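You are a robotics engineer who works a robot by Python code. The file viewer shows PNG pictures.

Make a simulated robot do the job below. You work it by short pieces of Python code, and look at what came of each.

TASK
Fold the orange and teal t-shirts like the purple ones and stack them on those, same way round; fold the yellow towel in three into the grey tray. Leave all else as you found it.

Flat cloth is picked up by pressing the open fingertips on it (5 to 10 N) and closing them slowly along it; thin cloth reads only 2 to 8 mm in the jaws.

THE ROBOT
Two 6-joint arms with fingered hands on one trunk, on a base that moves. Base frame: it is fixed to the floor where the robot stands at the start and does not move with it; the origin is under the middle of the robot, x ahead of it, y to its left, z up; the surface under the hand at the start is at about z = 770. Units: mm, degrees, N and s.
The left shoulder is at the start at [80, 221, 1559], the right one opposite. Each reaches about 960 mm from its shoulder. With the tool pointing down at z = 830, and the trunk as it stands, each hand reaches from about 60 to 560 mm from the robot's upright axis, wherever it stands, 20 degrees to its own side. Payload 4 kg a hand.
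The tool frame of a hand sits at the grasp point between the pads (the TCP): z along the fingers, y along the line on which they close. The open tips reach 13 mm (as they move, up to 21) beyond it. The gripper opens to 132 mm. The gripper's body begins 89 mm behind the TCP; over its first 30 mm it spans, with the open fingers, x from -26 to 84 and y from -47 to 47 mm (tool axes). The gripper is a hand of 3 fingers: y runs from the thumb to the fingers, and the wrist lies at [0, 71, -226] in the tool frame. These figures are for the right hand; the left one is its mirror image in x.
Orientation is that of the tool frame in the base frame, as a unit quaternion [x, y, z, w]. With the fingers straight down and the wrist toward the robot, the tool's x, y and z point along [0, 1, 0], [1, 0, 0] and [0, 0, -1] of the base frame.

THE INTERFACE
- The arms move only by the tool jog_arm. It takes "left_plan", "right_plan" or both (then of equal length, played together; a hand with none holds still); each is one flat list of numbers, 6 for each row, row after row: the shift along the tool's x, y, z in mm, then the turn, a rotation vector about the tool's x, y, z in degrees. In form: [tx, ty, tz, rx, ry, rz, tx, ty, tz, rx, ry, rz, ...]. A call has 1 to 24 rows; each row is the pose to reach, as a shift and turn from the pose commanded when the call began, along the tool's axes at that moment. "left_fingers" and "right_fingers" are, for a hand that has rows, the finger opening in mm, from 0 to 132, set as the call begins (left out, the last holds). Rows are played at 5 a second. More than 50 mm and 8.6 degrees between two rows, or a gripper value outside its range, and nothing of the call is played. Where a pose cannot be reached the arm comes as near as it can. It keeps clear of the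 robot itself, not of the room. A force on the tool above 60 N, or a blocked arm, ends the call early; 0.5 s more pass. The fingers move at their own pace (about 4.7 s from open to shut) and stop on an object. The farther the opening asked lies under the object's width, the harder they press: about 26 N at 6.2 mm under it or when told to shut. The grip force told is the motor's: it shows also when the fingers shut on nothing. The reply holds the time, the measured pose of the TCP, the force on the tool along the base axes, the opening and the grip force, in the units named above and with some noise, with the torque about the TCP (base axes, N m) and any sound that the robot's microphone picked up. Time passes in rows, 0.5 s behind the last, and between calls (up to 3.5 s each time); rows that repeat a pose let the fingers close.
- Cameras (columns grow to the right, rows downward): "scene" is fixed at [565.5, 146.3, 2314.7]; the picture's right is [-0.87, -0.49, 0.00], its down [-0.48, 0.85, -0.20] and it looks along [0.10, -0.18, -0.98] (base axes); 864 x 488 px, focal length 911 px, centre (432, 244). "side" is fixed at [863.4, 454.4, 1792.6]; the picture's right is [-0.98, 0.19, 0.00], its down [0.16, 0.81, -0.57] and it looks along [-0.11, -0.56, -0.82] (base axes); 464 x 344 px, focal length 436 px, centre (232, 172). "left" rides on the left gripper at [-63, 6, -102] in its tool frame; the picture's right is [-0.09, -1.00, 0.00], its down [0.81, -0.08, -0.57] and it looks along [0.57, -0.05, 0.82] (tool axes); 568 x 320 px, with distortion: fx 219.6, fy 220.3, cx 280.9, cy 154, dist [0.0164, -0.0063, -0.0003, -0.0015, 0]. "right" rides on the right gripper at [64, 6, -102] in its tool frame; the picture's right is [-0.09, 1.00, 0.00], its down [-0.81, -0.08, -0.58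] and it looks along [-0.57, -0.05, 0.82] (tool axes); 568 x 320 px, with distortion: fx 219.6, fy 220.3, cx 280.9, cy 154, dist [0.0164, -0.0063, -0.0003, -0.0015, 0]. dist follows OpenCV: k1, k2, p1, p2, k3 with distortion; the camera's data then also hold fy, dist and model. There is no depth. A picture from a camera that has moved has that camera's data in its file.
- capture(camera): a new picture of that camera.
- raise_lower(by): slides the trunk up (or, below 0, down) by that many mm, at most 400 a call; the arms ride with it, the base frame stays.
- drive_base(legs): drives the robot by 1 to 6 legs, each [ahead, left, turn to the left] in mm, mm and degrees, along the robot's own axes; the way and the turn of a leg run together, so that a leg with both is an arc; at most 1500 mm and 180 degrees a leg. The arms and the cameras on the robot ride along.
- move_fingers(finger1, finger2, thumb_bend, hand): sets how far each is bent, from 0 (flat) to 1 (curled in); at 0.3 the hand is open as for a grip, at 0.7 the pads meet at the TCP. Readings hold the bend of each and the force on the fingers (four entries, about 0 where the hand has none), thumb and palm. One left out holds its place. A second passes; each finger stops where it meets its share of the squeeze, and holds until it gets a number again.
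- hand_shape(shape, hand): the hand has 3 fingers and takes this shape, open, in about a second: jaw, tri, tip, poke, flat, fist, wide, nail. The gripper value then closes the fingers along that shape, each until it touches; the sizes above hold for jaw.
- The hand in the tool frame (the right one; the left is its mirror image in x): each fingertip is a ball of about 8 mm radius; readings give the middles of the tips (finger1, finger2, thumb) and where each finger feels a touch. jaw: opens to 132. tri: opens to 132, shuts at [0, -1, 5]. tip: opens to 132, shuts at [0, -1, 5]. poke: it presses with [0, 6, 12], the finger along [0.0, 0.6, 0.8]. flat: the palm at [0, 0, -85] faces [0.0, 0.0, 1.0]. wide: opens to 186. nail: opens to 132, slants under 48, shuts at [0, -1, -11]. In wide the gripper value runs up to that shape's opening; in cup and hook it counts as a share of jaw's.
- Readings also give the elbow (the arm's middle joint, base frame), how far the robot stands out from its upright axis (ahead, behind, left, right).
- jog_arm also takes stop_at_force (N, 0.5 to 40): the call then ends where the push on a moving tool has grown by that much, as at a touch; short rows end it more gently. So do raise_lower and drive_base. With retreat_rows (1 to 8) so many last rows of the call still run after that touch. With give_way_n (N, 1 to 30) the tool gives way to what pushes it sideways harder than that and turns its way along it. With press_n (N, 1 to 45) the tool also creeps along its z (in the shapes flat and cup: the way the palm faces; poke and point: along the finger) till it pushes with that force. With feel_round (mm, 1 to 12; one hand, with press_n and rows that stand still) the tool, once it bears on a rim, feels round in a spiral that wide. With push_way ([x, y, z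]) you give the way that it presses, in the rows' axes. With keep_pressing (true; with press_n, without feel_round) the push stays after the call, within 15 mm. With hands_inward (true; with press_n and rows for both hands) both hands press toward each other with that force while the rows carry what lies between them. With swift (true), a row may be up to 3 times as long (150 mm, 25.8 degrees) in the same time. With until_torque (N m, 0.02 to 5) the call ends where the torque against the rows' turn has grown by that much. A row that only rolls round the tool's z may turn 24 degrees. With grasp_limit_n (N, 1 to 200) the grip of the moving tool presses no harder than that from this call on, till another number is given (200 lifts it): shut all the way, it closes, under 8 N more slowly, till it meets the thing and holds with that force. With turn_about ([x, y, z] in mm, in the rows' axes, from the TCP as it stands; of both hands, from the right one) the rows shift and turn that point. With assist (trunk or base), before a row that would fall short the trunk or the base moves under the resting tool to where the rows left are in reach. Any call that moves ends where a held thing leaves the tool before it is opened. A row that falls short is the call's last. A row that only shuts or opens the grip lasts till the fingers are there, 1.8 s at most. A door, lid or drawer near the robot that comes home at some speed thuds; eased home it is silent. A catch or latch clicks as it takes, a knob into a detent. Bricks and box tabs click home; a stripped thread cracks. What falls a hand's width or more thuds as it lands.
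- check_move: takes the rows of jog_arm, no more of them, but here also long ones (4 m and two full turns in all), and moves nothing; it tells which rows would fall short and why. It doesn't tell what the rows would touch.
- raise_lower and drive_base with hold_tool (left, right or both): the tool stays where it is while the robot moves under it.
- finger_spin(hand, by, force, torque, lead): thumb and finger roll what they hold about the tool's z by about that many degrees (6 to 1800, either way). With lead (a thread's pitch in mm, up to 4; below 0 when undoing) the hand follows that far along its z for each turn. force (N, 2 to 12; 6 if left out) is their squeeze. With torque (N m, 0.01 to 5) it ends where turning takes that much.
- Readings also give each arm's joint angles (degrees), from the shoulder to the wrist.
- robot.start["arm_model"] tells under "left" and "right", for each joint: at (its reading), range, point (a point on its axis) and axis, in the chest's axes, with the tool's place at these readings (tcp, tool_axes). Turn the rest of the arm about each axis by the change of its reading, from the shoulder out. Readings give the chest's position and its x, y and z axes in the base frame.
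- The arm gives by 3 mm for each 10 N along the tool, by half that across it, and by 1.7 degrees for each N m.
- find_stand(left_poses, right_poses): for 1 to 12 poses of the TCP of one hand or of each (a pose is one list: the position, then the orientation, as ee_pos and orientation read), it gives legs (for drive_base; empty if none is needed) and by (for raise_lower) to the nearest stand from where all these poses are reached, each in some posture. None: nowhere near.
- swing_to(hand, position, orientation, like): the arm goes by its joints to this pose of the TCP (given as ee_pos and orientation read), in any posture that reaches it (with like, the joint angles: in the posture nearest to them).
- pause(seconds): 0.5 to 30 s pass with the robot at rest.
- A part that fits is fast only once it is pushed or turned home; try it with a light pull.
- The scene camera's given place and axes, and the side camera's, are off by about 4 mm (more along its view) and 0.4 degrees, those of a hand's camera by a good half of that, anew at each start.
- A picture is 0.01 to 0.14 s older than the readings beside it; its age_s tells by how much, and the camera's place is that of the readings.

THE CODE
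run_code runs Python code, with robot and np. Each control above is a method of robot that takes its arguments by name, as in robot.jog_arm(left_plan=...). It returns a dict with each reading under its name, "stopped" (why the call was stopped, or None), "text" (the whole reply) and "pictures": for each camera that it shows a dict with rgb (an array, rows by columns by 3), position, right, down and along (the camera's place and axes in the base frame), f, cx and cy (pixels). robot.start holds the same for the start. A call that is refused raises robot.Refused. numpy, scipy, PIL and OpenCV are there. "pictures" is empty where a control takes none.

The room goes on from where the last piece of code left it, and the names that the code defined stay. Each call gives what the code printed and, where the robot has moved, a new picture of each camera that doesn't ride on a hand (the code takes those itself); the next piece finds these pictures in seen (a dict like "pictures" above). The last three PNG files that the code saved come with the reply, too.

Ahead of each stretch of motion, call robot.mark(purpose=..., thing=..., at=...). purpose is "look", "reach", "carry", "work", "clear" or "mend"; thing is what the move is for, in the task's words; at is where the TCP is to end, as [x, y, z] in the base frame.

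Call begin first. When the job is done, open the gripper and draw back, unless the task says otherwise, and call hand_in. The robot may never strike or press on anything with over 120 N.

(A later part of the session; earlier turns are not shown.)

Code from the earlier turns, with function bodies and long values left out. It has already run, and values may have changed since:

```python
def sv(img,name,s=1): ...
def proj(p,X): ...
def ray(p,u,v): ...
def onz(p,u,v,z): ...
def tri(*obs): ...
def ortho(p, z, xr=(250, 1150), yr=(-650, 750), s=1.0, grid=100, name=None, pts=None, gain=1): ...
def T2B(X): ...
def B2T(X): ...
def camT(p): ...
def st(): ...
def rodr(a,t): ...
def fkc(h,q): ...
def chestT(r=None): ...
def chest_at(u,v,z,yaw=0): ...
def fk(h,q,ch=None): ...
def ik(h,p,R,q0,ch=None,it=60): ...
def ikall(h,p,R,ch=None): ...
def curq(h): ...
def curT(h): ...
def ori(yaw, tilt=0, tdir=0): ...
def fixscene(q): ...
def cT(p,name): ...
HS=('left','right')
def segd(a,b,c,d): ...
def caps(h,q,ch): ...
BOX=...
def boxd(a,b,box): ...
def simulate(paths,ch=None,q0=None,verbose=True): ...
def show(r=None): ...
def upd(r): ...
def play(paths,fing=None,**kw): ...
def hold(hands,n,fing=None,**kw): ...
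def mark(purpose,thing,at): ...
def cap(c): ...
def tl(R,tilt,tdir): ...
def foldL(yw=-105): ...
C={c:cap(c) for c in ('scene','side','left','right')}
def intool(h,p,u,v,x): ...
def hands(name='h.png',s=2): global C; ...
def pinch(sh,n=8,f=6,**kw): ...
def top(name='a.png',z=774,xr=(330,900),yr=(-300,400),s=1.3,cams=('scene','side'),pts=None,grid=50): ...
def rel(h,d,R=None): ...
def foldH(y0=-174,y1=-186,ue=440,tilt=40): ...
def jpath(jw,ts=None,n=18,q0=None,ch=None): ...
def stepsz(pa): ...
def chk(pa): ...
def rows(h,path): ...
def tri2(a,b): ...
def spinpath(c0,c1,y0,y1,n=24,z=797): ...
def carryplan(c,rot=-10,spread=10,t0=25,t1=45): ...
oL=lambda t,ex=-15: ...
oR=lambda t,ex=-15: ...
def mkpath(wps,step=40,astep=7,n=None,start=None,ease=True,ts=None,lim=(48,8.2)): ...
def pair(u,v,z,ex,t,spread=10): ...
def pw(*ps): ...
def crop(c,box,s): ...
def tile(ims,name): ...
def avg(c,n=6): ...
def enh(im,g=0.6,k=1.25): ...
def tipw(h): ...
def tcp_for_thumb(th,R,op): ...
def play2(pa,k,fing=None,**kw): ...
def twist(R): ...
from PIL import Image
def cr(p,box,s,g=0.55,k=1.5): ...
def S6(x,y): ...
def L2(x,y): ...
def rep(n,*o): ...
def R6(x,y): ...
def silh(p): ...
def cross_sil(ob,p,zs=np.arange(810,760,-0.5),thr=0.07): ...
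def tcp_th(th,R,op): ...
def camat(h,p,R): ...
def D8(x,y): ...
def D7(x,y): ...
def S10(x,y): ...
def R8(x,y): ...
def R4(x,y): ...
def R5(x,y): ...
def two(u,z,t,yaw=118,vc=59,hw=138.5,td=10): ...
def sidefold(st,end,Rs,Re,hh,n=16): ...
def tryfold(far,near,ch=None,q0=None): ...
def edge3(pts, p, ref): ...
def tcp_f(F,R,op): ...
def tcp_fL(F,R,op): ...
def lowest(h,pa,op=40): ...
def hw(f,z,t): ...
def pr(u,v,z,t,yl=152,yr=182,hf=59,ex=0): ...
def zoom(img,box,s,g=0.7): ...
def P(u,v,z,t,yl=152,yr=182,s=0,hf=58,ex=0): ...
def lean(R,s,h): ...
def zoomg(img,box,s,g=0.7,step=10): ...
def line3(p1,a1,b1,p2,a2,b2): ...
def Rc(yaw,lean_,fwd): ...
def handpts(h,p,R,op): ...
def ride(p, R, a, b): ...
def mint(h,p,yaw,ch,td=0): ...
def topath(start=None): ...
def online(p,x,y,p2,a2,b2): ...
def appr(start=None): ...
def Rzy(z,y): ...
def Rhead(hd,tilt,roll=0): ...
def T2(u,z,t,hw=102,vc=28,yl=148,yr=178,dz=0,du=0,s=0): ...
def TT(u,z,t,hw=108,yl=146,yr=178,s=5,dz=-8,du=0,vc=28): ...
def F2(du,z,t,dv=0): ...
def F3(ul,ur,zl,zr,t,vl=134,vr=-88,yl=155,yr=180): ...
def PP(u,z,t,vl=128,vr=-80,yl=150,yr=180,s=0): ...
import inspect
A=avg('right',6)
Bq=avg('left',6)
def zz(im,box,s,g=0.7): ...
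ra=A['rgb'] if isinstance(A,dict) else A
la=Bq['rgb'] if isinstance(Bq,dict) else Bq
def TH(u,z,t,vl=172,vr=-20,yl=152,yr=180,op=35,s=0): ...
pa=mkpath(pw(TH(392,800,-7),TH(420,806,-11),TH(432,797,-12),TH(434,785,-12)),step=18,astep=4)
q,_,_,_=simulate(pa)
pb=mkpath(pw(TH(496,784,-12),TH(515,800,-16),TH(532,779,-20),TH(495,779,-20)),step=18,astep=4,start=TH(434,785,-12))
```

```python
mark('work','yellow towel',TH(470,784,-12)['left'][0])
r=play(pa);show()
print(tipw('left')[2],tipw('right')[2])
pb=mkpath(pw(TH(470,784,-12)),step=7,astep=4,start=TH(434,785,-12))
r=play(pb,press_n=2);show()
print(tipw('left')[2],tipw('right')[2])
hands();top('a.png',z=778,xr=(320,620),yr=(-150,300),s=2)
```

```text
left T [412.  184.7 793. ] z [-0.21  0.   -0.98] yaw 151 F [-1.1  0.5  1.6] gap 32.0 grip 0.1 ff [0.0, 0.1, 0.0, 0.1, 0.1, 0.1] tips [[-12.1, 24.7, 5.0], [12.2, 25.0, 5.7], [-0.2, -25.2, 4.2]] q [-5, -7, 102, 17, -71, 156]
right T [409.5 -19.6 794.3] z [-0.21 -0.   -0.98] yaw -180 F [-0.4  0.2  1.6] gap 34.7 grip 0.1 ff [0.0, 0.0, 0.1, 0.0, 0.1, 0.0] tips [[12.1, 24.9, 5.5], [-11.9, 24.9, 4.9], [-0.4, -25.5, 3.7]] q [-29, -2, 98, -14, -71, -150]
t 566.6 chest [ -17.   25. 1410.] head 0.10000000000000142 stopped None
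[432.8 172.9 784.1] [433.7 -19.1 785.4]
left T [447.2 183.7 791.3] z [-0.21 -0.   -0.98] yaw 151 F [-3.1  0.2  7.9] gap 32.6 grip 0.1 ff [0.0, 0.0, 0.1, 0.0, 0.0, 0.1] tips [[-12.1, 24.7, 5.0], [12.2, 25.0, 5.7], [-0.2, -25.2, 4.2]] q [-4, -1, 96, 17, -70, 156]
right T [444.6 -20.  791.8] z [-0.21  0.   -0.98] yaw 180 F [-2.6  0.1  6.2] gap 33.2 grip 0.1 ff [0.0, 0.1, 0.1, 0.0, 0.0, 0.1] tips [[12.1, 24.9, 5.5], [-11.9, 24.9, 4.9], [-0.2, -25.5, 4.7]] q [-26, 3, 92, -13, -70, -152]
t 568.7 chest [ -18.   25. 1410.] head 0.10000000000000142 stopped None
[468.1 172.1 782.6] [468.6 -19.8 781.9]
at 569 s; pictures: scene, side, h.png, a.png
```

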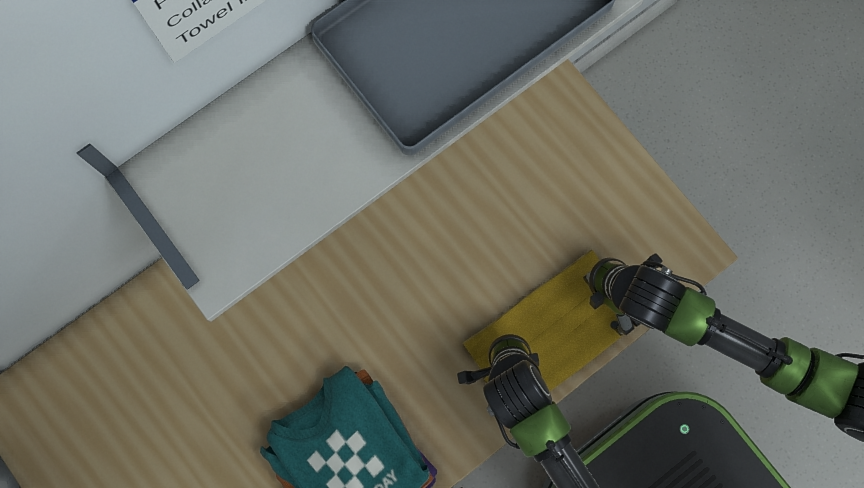

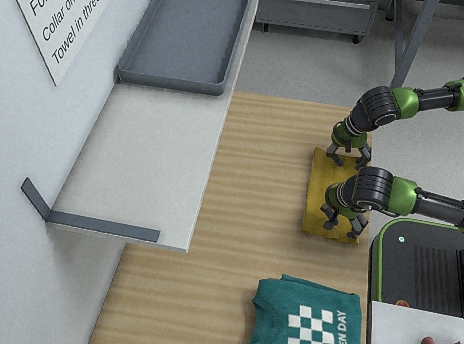

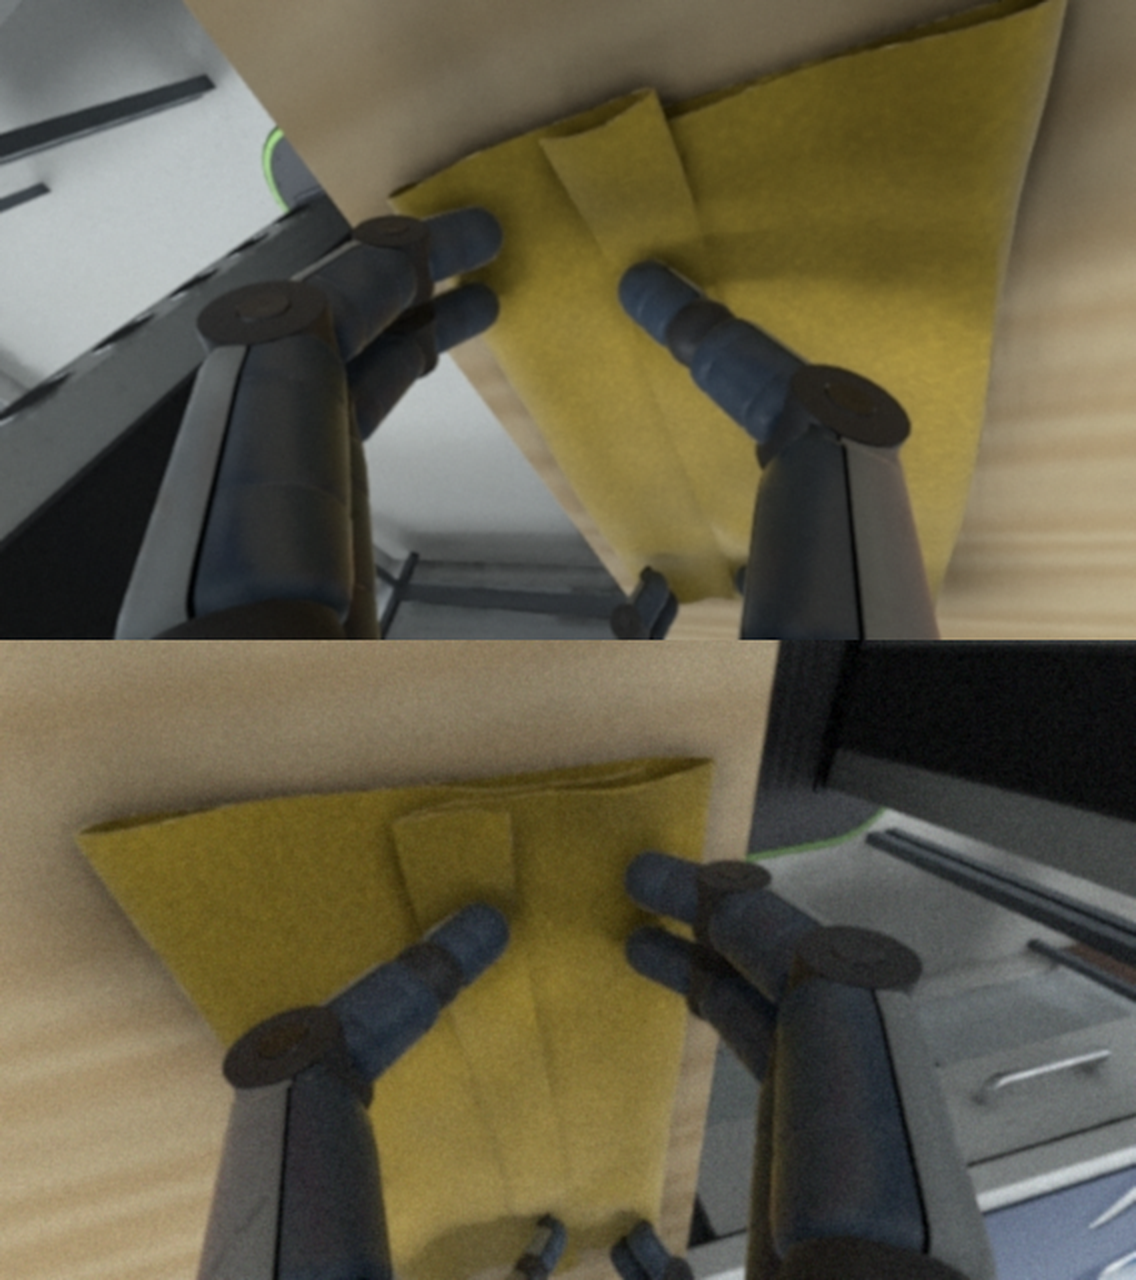

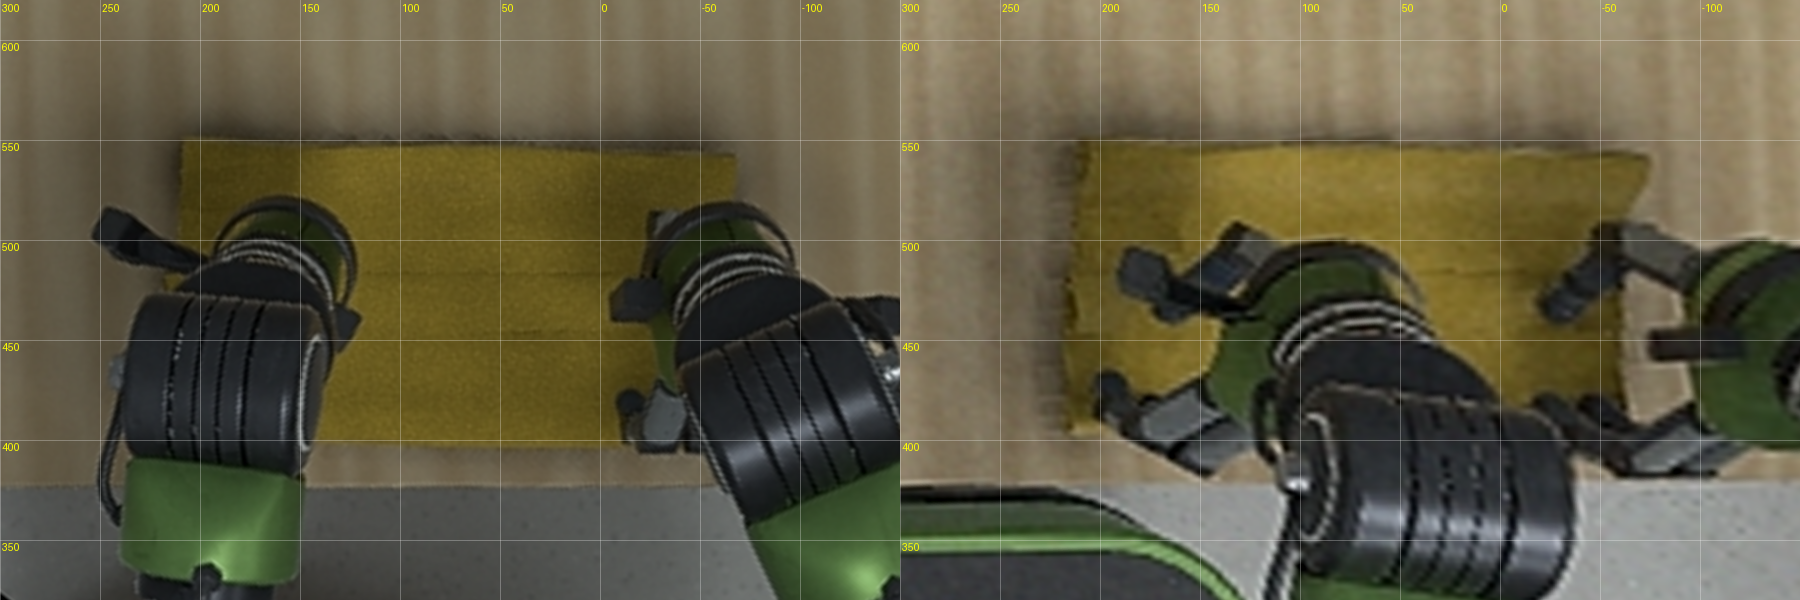

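```python
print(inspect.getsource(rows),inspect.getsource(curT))
pb=mkpath(pw(TH(470,787,-12)),n=2,ease=False)
r=play(pb);show()
print(tipw('left')[2],tipw('right')[2])
```

```text
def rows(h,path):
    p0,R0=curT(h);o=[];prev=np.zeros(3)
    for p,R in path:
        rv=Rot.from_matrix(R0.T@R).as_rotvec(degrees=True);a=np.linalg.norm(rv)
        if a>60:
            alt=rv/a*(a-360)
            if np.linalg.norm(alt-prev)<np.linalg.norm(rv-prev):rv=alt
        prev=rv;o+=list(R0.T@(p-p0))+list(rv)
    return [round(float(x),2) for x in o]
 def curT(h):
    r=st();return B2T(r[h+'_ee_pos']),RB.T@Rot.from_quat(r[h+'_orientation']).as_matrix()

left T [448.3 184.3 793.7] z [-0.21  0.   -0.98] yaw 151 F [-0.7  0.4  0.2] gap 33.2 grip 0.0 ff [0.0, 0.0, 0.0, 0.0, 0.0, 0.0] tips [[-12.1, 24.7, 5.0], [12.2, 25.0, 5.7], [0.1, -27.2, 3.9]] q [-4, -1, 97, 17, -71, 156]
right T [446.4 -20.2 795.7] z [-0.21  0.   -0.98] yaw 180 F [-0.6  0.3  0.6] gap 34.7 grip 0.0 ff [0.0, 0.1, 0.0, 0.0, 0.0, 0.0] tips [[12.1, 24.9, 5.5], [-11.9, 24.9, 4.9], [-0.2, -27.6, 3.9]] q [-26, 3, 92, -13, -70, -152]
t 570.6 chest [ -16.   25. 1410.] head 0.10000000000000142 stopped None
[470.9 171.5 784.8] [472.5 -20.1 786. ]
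at 571 s; pictures: scene, side
```

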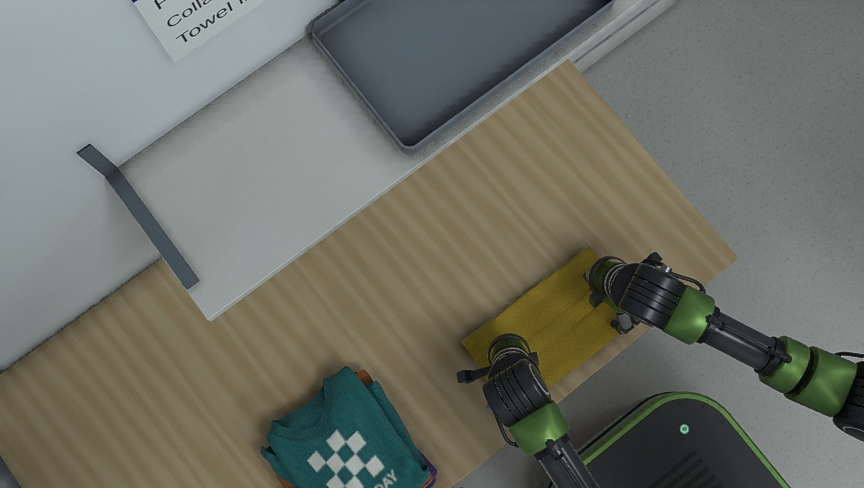

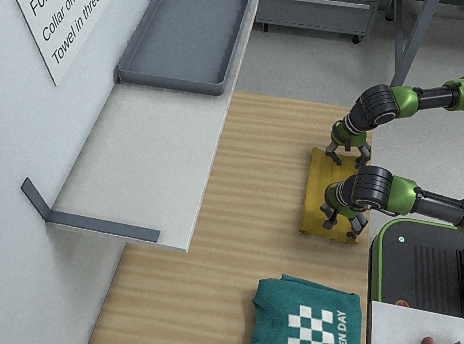

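```python
def rel(d):
    return {h:(curT(h)[0]+np.array(v,float),curT(h)[1]) for h,v in d.items()}
mark('work','yellow towel',rel({'left':(30,0,1.5)})['left'][0])
pb=mkpath(pw(rel({'left':(3,0,1.7),'right':(2,0,0.5)}),rel({'left':(30,0,1.7),'right':(29,0,0.5)})),step=7,astep=4)
r=play(pb);show()
print(tipw('left')[2],tipw('right')[2])
hands();top('a.png',z=778,xr=(330,630),yr=(-150,300),s=2)
```

```text
left T [478.4 184.7 795.7] z [-0.22  0.   -0.98] yaw 151 F [-0.6  0.3  0.5] gap 32.8 grip 0.0 ff [0.0, 0.0, 0.0, 0.0, 0.1, 0.0] tips [[-12.1, 24.7, 5.0], [12.2, 25.0, 5.7], [-0.5, -27.9, 5.4]] q [-4, 3, 92, 17, -70, 156]
right T [475.3 -19.9 795.8] z [-0.21  0.   -0.98] yaw 180 F [-0.7  0.6  1. ] gap 34.7 grip 0.1 ff [0.1, 0.0, 0.0, 0.0, 0.1, 0.1] tips [[12.1, 24.9, 5.5], [-11.9, 24.9, 4.9], [-0.2, -27.6, 3.9]] q [-24, 7, 87, -12, -69, -154]
t 573.0 chest [ -16.   25. 1410.] head 0.10000000000000142 stopped None
[501.5 172.1 785. ] [501.4 -19.8 786.1]
at 573 s; pictures: scene, side, h.png, a.png
```

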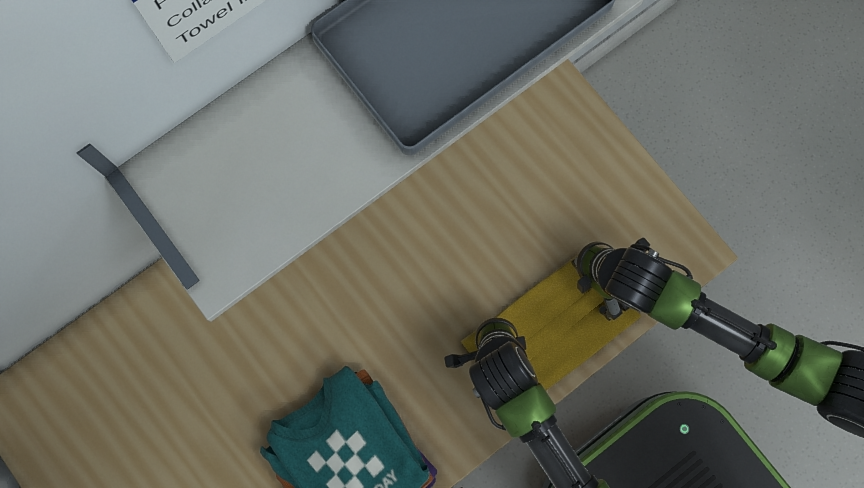

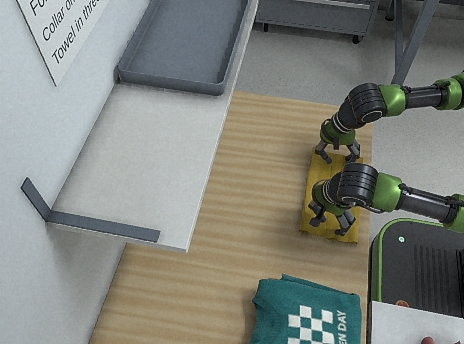

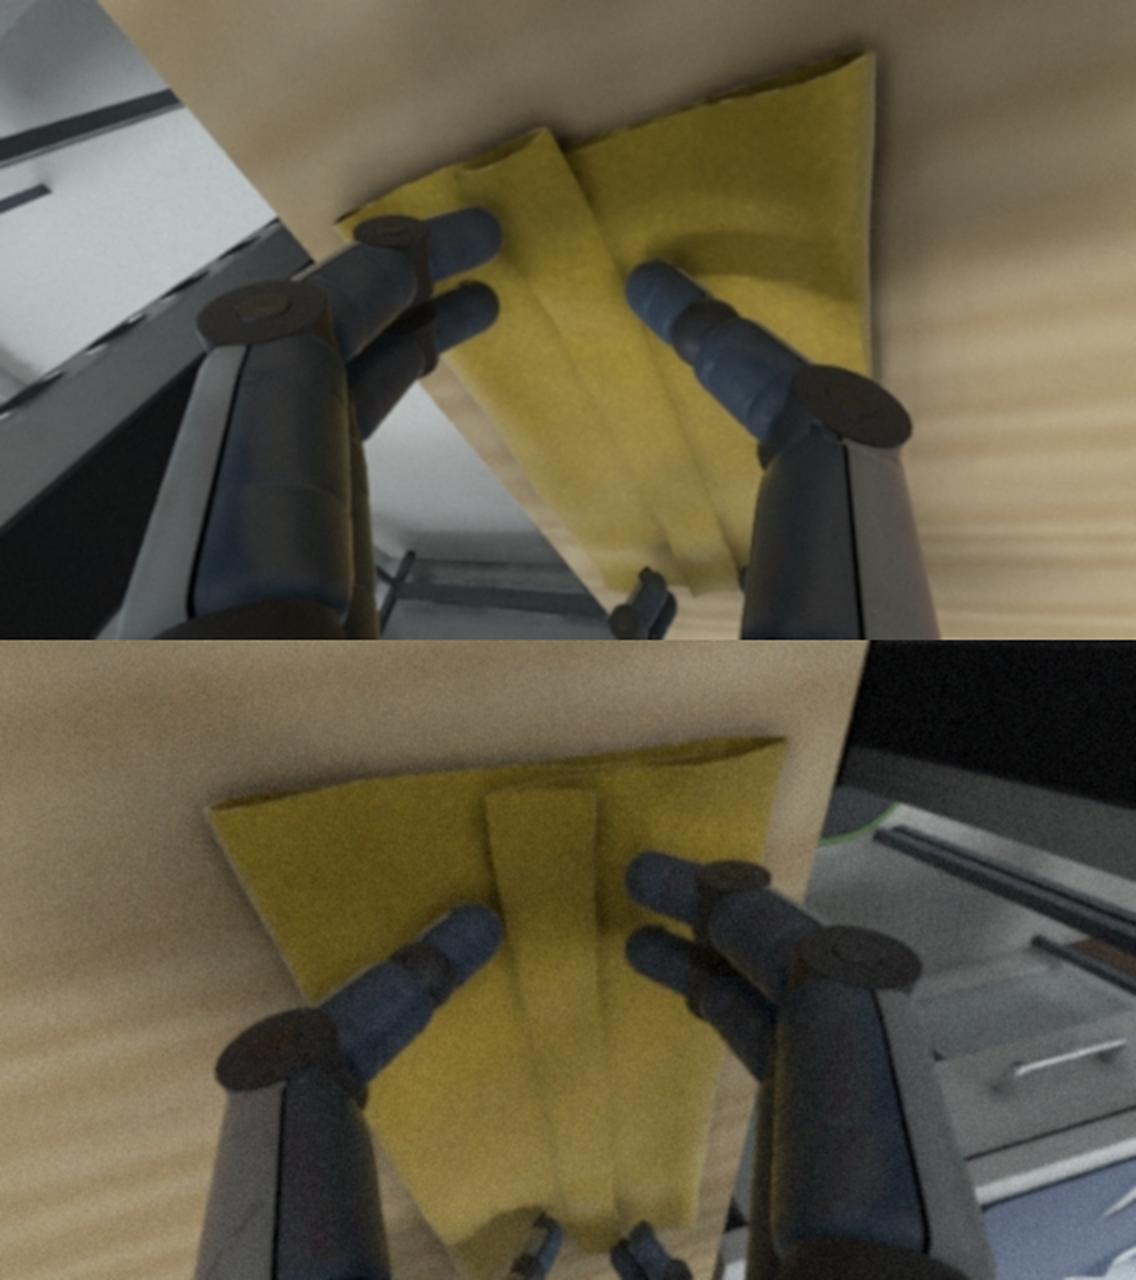

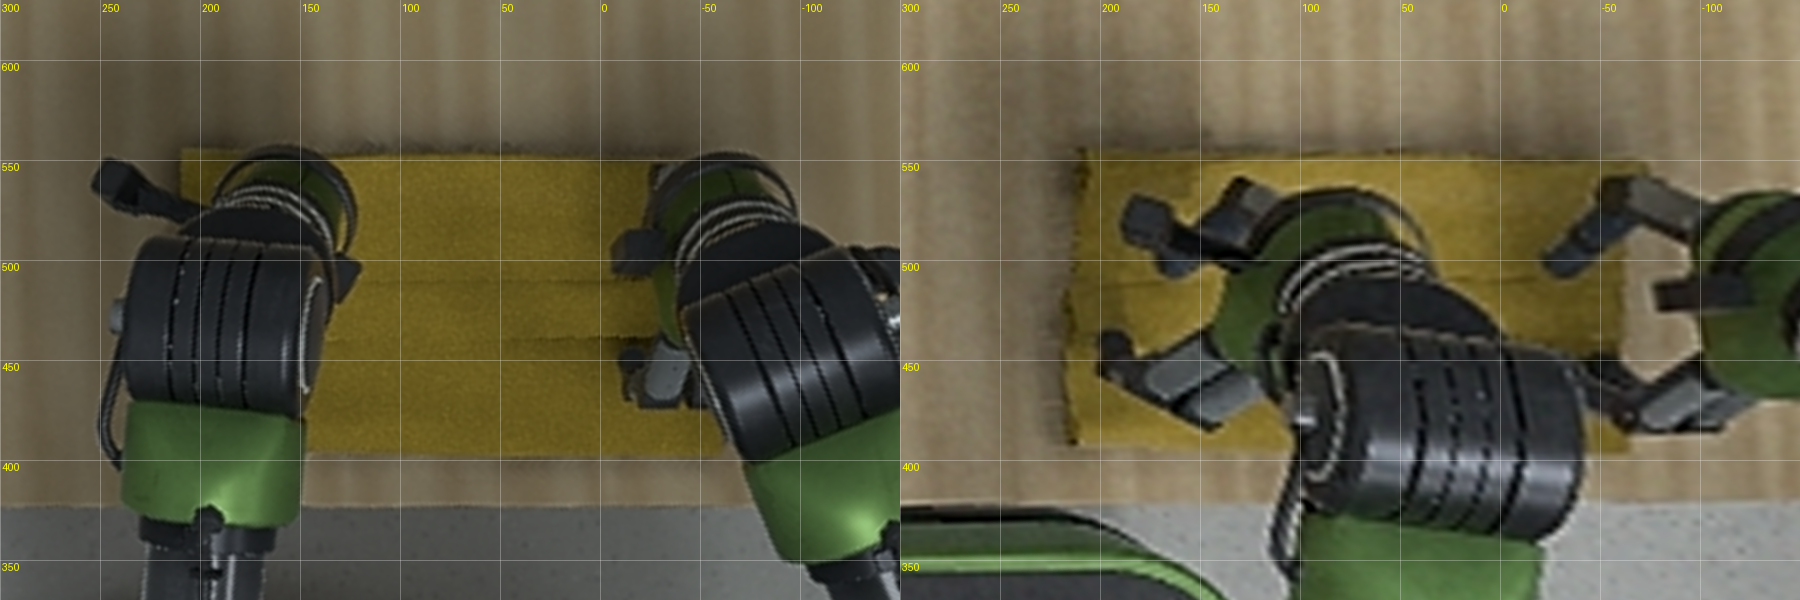

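```python
def TH2(ul,ur,z,t,**k):
    return {'left':TH(ul,z,t,**k)['left'],'right':TH(ur,z,t,**k)['right']}
o=46
K=dict(vl=172,vr=-22,op=o)
pa=mkpath(pw(TH2(494,493,797,-11,vl=172,vr=-20,op=38),TH2(460,457,799,-8,**K),TH2(449,446,791,-6,**K),TH2(448,445,782,-6,**K)),step=18,astep=4)
q,_,_,_=simulate(pa);chk(pa)
S0=TH2(448,445,782,-6,**K)
pb=mkpath(pw(TH2(412,411,782,-2,yl=153,s=1,**K),TH2(396,396,782,18,yl=155,s=4,**K),TH2(381,381,782,42,yl=156,s=8,**K)),step=9,astep=6,start=S0)
q2,_,_,_=simulate(pb,q0=q)
for i in range(len(pb['left'])):
    print(i,[ (h[0],[handpts(h,*pb[h][i],o)[k][0][[0,2]].astype(int).tolist() for k in ('thumb','f1','f2')]) for h in HS])
```

```text
rows 6 ikerr {'left': 0.1, 'right': 0.1} margin {'left': (16, 5, 0), 'right': (18, 5, 0)} jump {'left': 4, 'right': 4} clear {} qend {'left': [-5, -9, 103, 17, -63, 154], 'right': [-29, -4, 99, -18, -65, -147]}
every row is in reach
 rows 14 ikerr {'left': 0.3, 'right': 0.2} margin {'left': (18, 5, 0), 'right': (25, 5, 0)} jump {'left': 30, 'right': 13} clear {} qend {'left': [-2, -35, 99, 123, -23, 40], 'right': [-57, -26, 92, -100, -51, -59]}
0 [('l', [[444, 782], [383, 788], [394, 786]]), ('r', [[441, 782], [379, 788], [379, 788]])]
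1 [('l', [[436, 782], [375, 787], [387, 786]]), ('r', [[434, 782], [371, 787], [371, 787]])]
2 [('l', [[427, 782], [367, 786], [378, 785]]), ('r', [[425, 782], [363, 786], [363, 786]])]
3 [('l', [[420, 782], [359, 785], [370, 784]]), ('r', [[418, 782], [356, 785], [356, 785]])]
4 [('l', [[413, 782], [352, 784], [363, 783]]), ('r', [[412, 782], [350, 784], [350, 784]])]
5 [('l', [[408, 783], [347, 780], [358, 780]]), ('r', [[407, 783], [345, 780], [345, 780]])]
6 [('l', [[403, 783], [343, 774], [353, 775]]), ('r', [[403, 783], [342, 773], [341, 774]])]
7 [('l', [[399, 782], [339, 768], [350, 769]]), ('r', [[399, 782], [339, 767], [338, 768]])]
8 [('l', [[395, 782], [337, 763], [347, 764]]), ('r', [[395, 782], [337, 761], [336, 762]])]
9 [('l', [[392, 782], [336, 757], [346, 759]]), ('r', [[392, 782], [336, 755], [335, 757]])]
10 [('l', [[388, 782], [334, 752], [344, 755]]), ('r', [[388, 782], [335, 750], [334, 752]])]
11 [('l', [[385, 782], [334, 747], [344, 751]]), ('r', [[385, 782], [335, 745], [334, 747]])]
12 [('l', [[382, 782], [334, 744], [344, 747]]), ('r', [[382, 782], [336, 741], [334, 743]])]
13 [('l', [[381, 782], [334, 742], [344, 746]]), ('r', [[381, 782], [336, 739], [334, 741]])]
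at 573 s; pictures: scene, side
```

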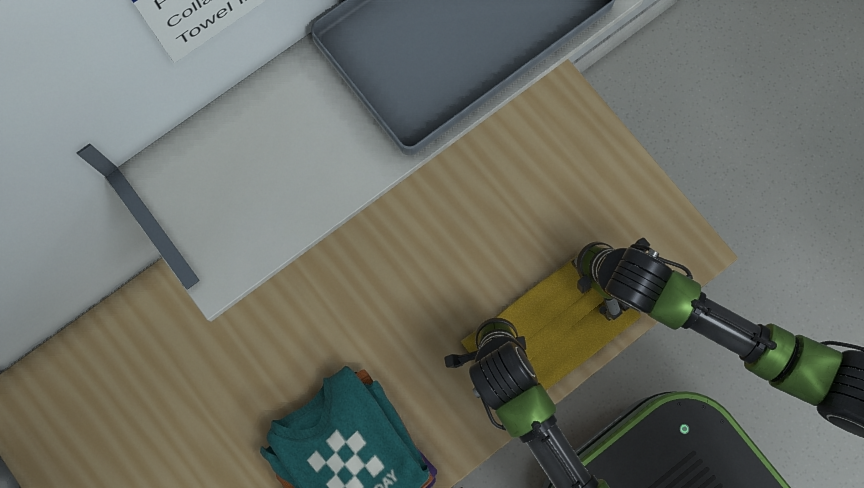

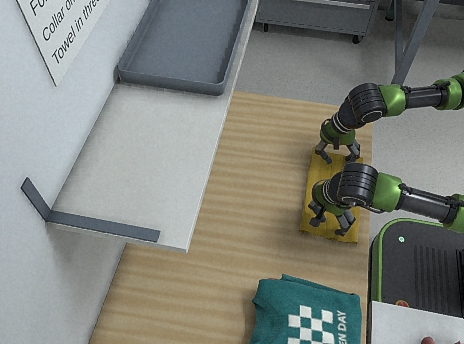

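```python
o=52
K=dict(vl=172,vr=-22,op=o)
pa=mkpath(pw(TH2(494,493,798,-11,vl=172,vr=-20,op=42),TH2(460,457,800,-8,**K),TH2(449,446,791,-6,s=3,**K),TH2(448,445,782,-6,s=3,**K)),step=18,astep=4)
q,_,_,_=simulate(pa)
S0=TH2(448,445,782,-6,s=3,**K)
pb=mkpath(pw(TH2(412,411,782,-2,yl=153,s=6,**K)),step=8,astep=6,start=S0)
q2,_,_,_=simulate(pb,q0=q)
for s_ in (8,12,16):
    pc=mkpath(pw(TH2(396,396,782,18,yl=155,s=(6+s_)/2+1,**K),TH2(381,381,782,42,yl=156,s=s_,**K)),step=9,astep=5,start=TH2(412,411,782,-2,yl=153,s=6,**K))
    simulate(pc,q0=q2)
mark('reach','yellow towel',S0['left'][0])
r=play(pa,fing={'left':o,'right':o});show()
print(tipw('left')[2],tipw('right')[2])
```

```text
rows 7 ikerr {'left': 0.2, 'right': 0.3} margin {'left': (16, 5, 0), 'right': (18, 5, 0)} jump {'left': 3, 'right': 4} clear {} qend {'left': [-2, -8, 102, 20, -65, 153], 'right': [-28, -6, 100, -15, -63, -148]}
 rows 7 ikerr {'left': 0.1, 'right': 0.1} margin {'left': (19, 5, 0), 'right': (24, 5, 0)} jump {'left': 1, 'right': 1} clear {} qend {'left': [-1, -16, 108, 24, -61, 151], 'right': [-30, -13, 106, -17, -58, -143]}
 rows 11 ikerr {'left': 0.2, 'right': 0.1} margin {'left': (23, 5, 0), 'right': (31, 5, 0)} jump {'left': 23, 'right': 12} clear {} qend {'left': [-1, -35, 99, 123, -24, 40], 'right': [-57, -26, 91, -100, -52, -59]}
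 rows 11 ikerr {'left': 0.2, 'right': 0.1} margin {'left': (23, 5, 0), 'right': (31, 5, 0)} jump {'left': 17, 'right': 13} clear {} qend {'left': [6, -34, 99, 109, -32, 55], 'right': [-54, -27, 92, -105, -46, -53]}
 rows 11 ikerr {'left': 0.3, 'right': 0.1} margin {'left': (23, 5, 0), 'right': (31, 5, 0)} jump {'left': 13, 'right': 16} clear {} qend {'left': [12, -33, 99, 100, -40, 63], 'right': [-49, -28, 92, -113, -40, -44]}
left T [418.5 188.1 789.7] z [-0.12 -0.05 -0.99] yaw 152 F [-0.7  0.1  1.4] gap 50.8 grip 0.1 ff [0.0, 0.0, 0.0, 0.1, 0.0, 0.1] tips [[-11.9, 34.5, 6.0], [11.8, 34.2, 6.4], [-0.3, -35.1, 4.7]] q [-3, -9, 103, 20, -64, 153]
right T [410.2 -23.3 790. ] z [-0.1   0.05 -0.99] yaw -180 F [-0.4  0.2  2.1] gap 52.0 grip 0.0 ff [0.1, 0.0, 0.0, 0.0, 0.1, 0.0] tips [[11.0, 34.0, 7.0], [-12.1, 33.4, 5.9], [0.0, -35.2, 4.1]] q [-28, -6, 101, -15, -63, -148]
t 574.9 chest [ -17.   25. 1410.] head 0.10000000000000142 stopped None
[449.  171.8 782.1] [444.8 -23.  782.3]
at 575 s; pictures: scene, side
```

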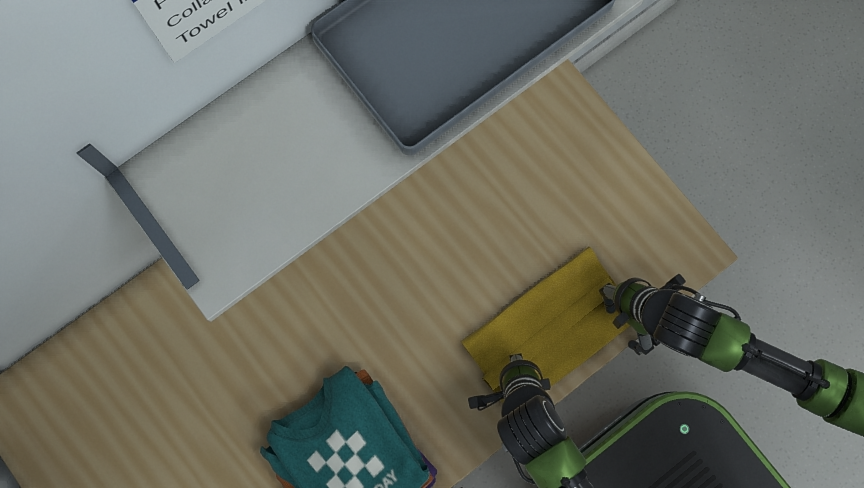

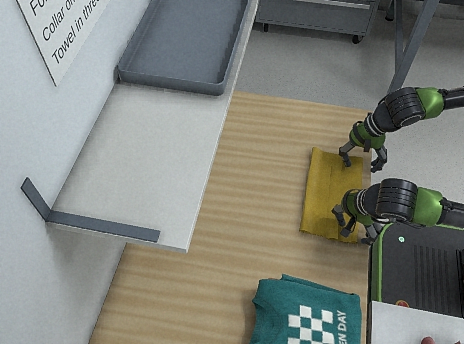

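```python
mark('work','yellow towel',pb['left'][-1][0])
pb2={h:[S0[h]]+pb[h] for h in HS}
r=play(pb2,press_n=3.5);show()
print(tipw('left'),tipw('right'))
hands();top('a.png',z=778,xr=(300,600),yr=(-150,300),s=2)
```

```text
left T [381.2 188.5 787.8] z [-0.08 -0.09 -0.99] yaw 153 F [-0.3  0.7  0.6] gap 51.0 grip 0.1 ff [0.0, 0.0, 0.1, 0.0, 0.0, 0.0] tips [[-11.9, 34.5, 6.0], [11.8, 34.2, 6.4], [-0.3, -35.1, 4.7]] q [-1, -16, 108, 24, -61, 150]
right T [376.5 -22.4 787.9] z [-0.03  0.1  -0.99] yaw -180 F [0.1 0.9 0.6] gap 52.0 grip 0.1 ff [0.0, 0.0, 0.1, 0.0, 0.0, 0.0] tips [[11.0, 34.0, 7.0], [-12.1, 33.4, 5.9], [0.0, -35.2, 4.1]] q [-31, -14, 106, -17, -58, -143]
t 577.1 chest [ -17.   25. 1410.] head 0.10000000000000142 stopped None
[[355.5 214.4 781.6]
 [345.  193.2 784. ]
 [412.1 172.3 781.9]] [[342.3 -32.8 781. ]
 [342.9  -9.9 784.4]
 [411.5 -21.8 782.6]]
at 577 s; pictures: scene, side, h.png, a.png
```

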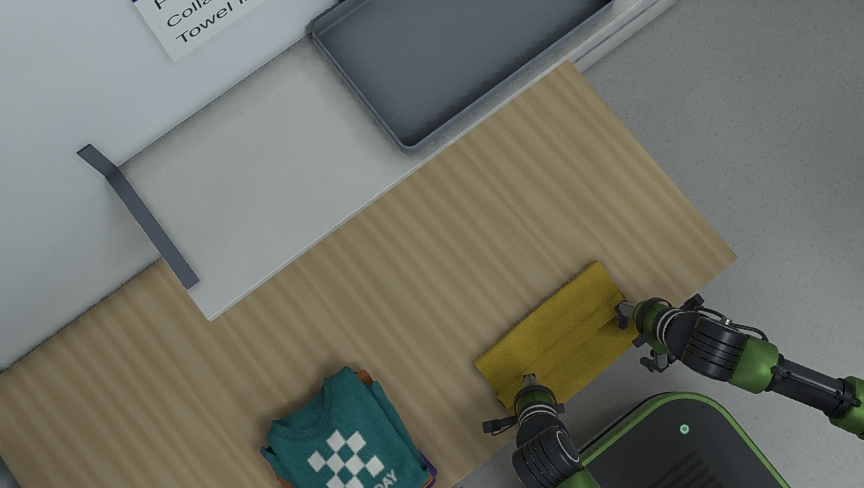

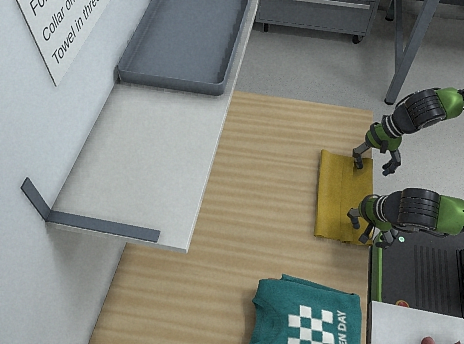

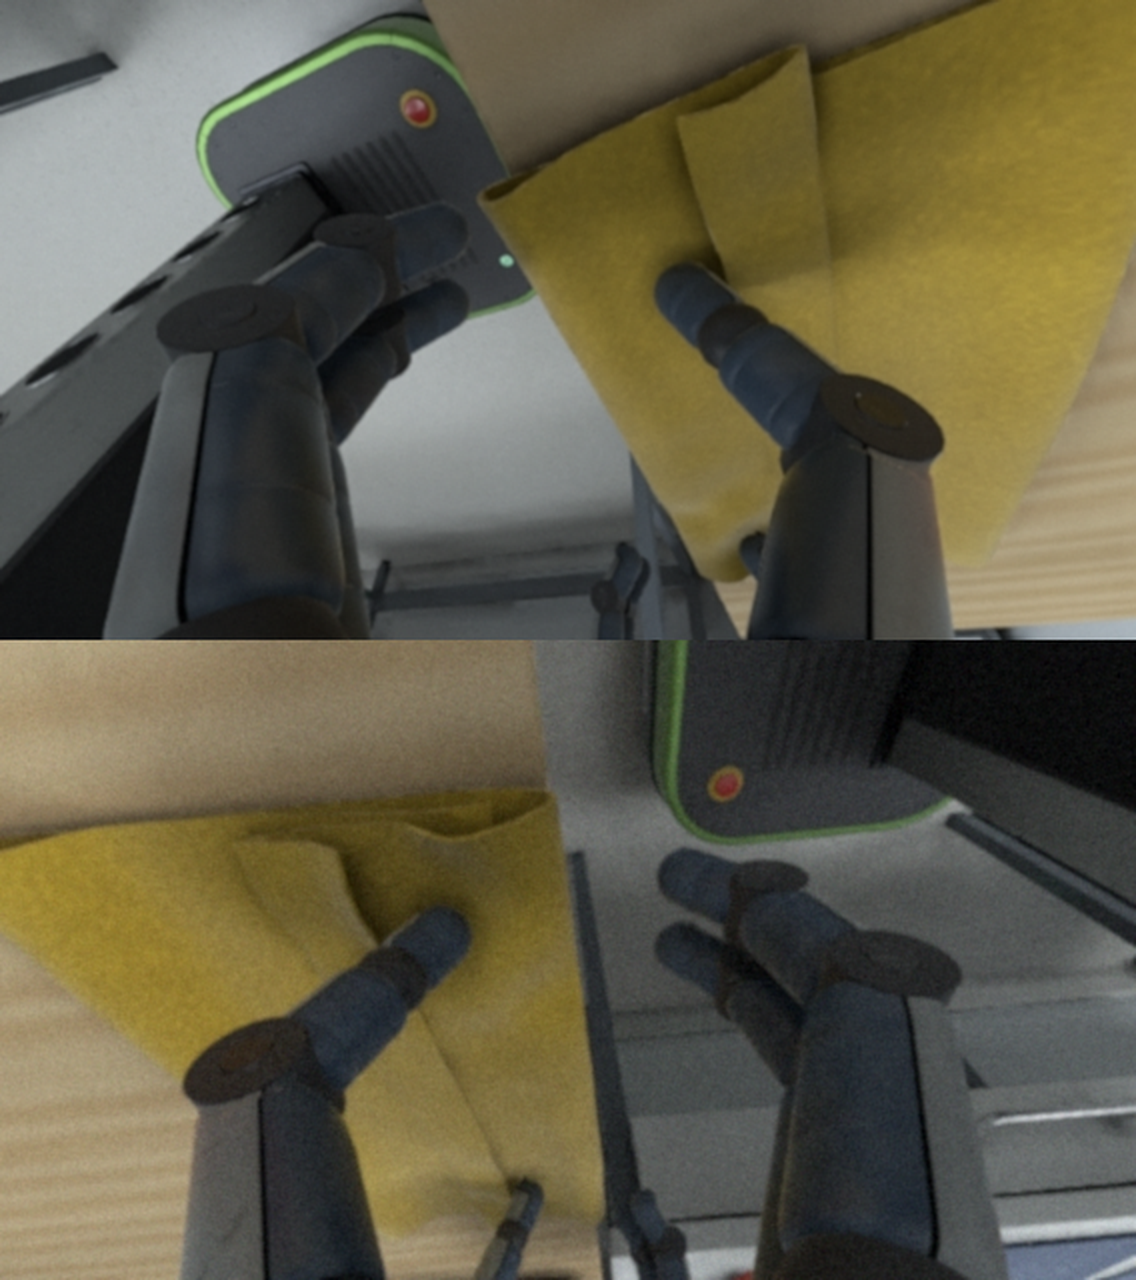

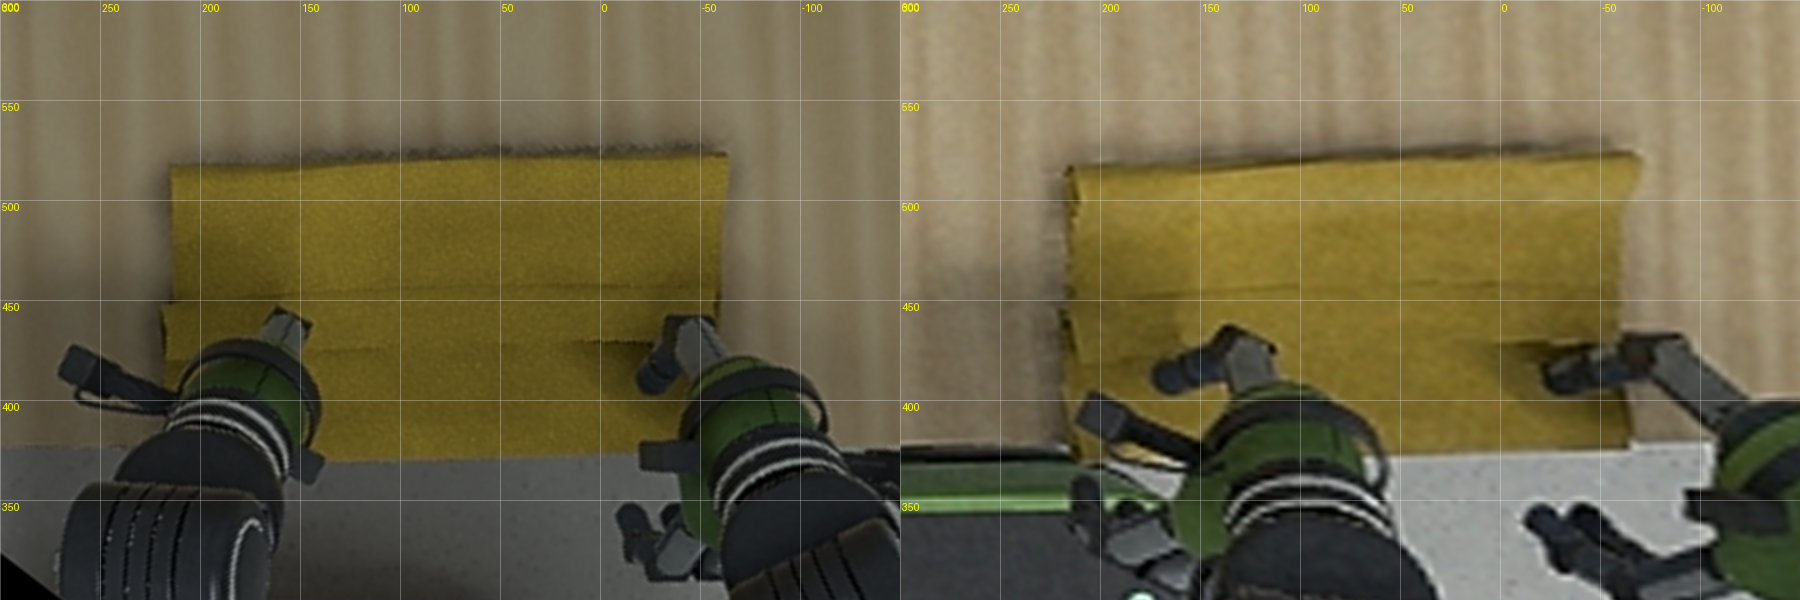

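```python
def TH3(ul,ur,z,t,sl,sr,yl,op=52,vl=172,vr=-22):
    return {'left':TH(ul,z,t,vl=vl,yl=yl,s=sl,op=op)['left'],'right':TH(ur,z,t,vr=vr,s=sr,op=op)['right']}
S1=TH3(412,411.5,780.6,-2,6,6,153)
pc=mkpath(pw(TH3(397,395,780.6,18,10,7,155),TH3(382,380,780.8,42,12,8,156)),step=9,astep=5,start=S1)
pc={h:[S1[h]]+pc[h] for h in HS}
simulate(pc)
if chk(pc):
    mark('work','yellow towel',pc['left'][-1][0])
    r=play(pc);show()
    print(tipw('left'),tipw('right'))
    hands();top('a.png',z=778,xr=(300,600),yr=(-150,300),s=2)
```

```text
rows 12 ikerr {'left': 0.1, 'right': 0.1} margin {'left': (21, 5, 0), 'right': (29, 5, 0)} jump {'left': 17, 'right': 12} clear {} qend {'left': [6, -34, 98, 109, -32, 55], 'right': [-57, -25, 91, -100, -52, -59]}
every row is in reach
left T [355.2 186.4 762.9] z [ 0.59 -0.19 -0.78] yaw 149 F [-0.2  0.   1.3] gap 51.0 grip 0.1 ff [0.1, 0.0, 0.0, 0.0, 0.0, 0.0] tips [[-11.9, 34.5, 6.0], [11.8, 34.2, 6.4], [-0.3, -35.1, 4.7]] q [7, -34, 98, 109, -33, 54]
right T [351.2 -22.1 760.8] z [ 0.67  0.14 -0.73] yaw 180 F [ 0.7  0.9 -1.3] gap 51.9 grip 0.1 ff [0.0, 0.0, 0.1, 0.1, 0.0, 0.0] tips [[11.0, 34.0, 7.0], [-12.1, 33.4, 5.9], [0.0, -35.2, 4.1]] q [-59, -26, 91, -99, -53, -59]
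t 580.8 chest [ -19.   25. 1410.] head 0.10000000000000142 stopped None
[[340.5 209.8 738.3]
 [330.6 188.4 735.7]
 [382.  171.6 780.7]] [[331.6 -31.9 731.7]
 [329.3  -9.1 735.3]
 [380.  -21.8 781.4]]
at 581 s; pictures: scene, side, h.png, a.png
```

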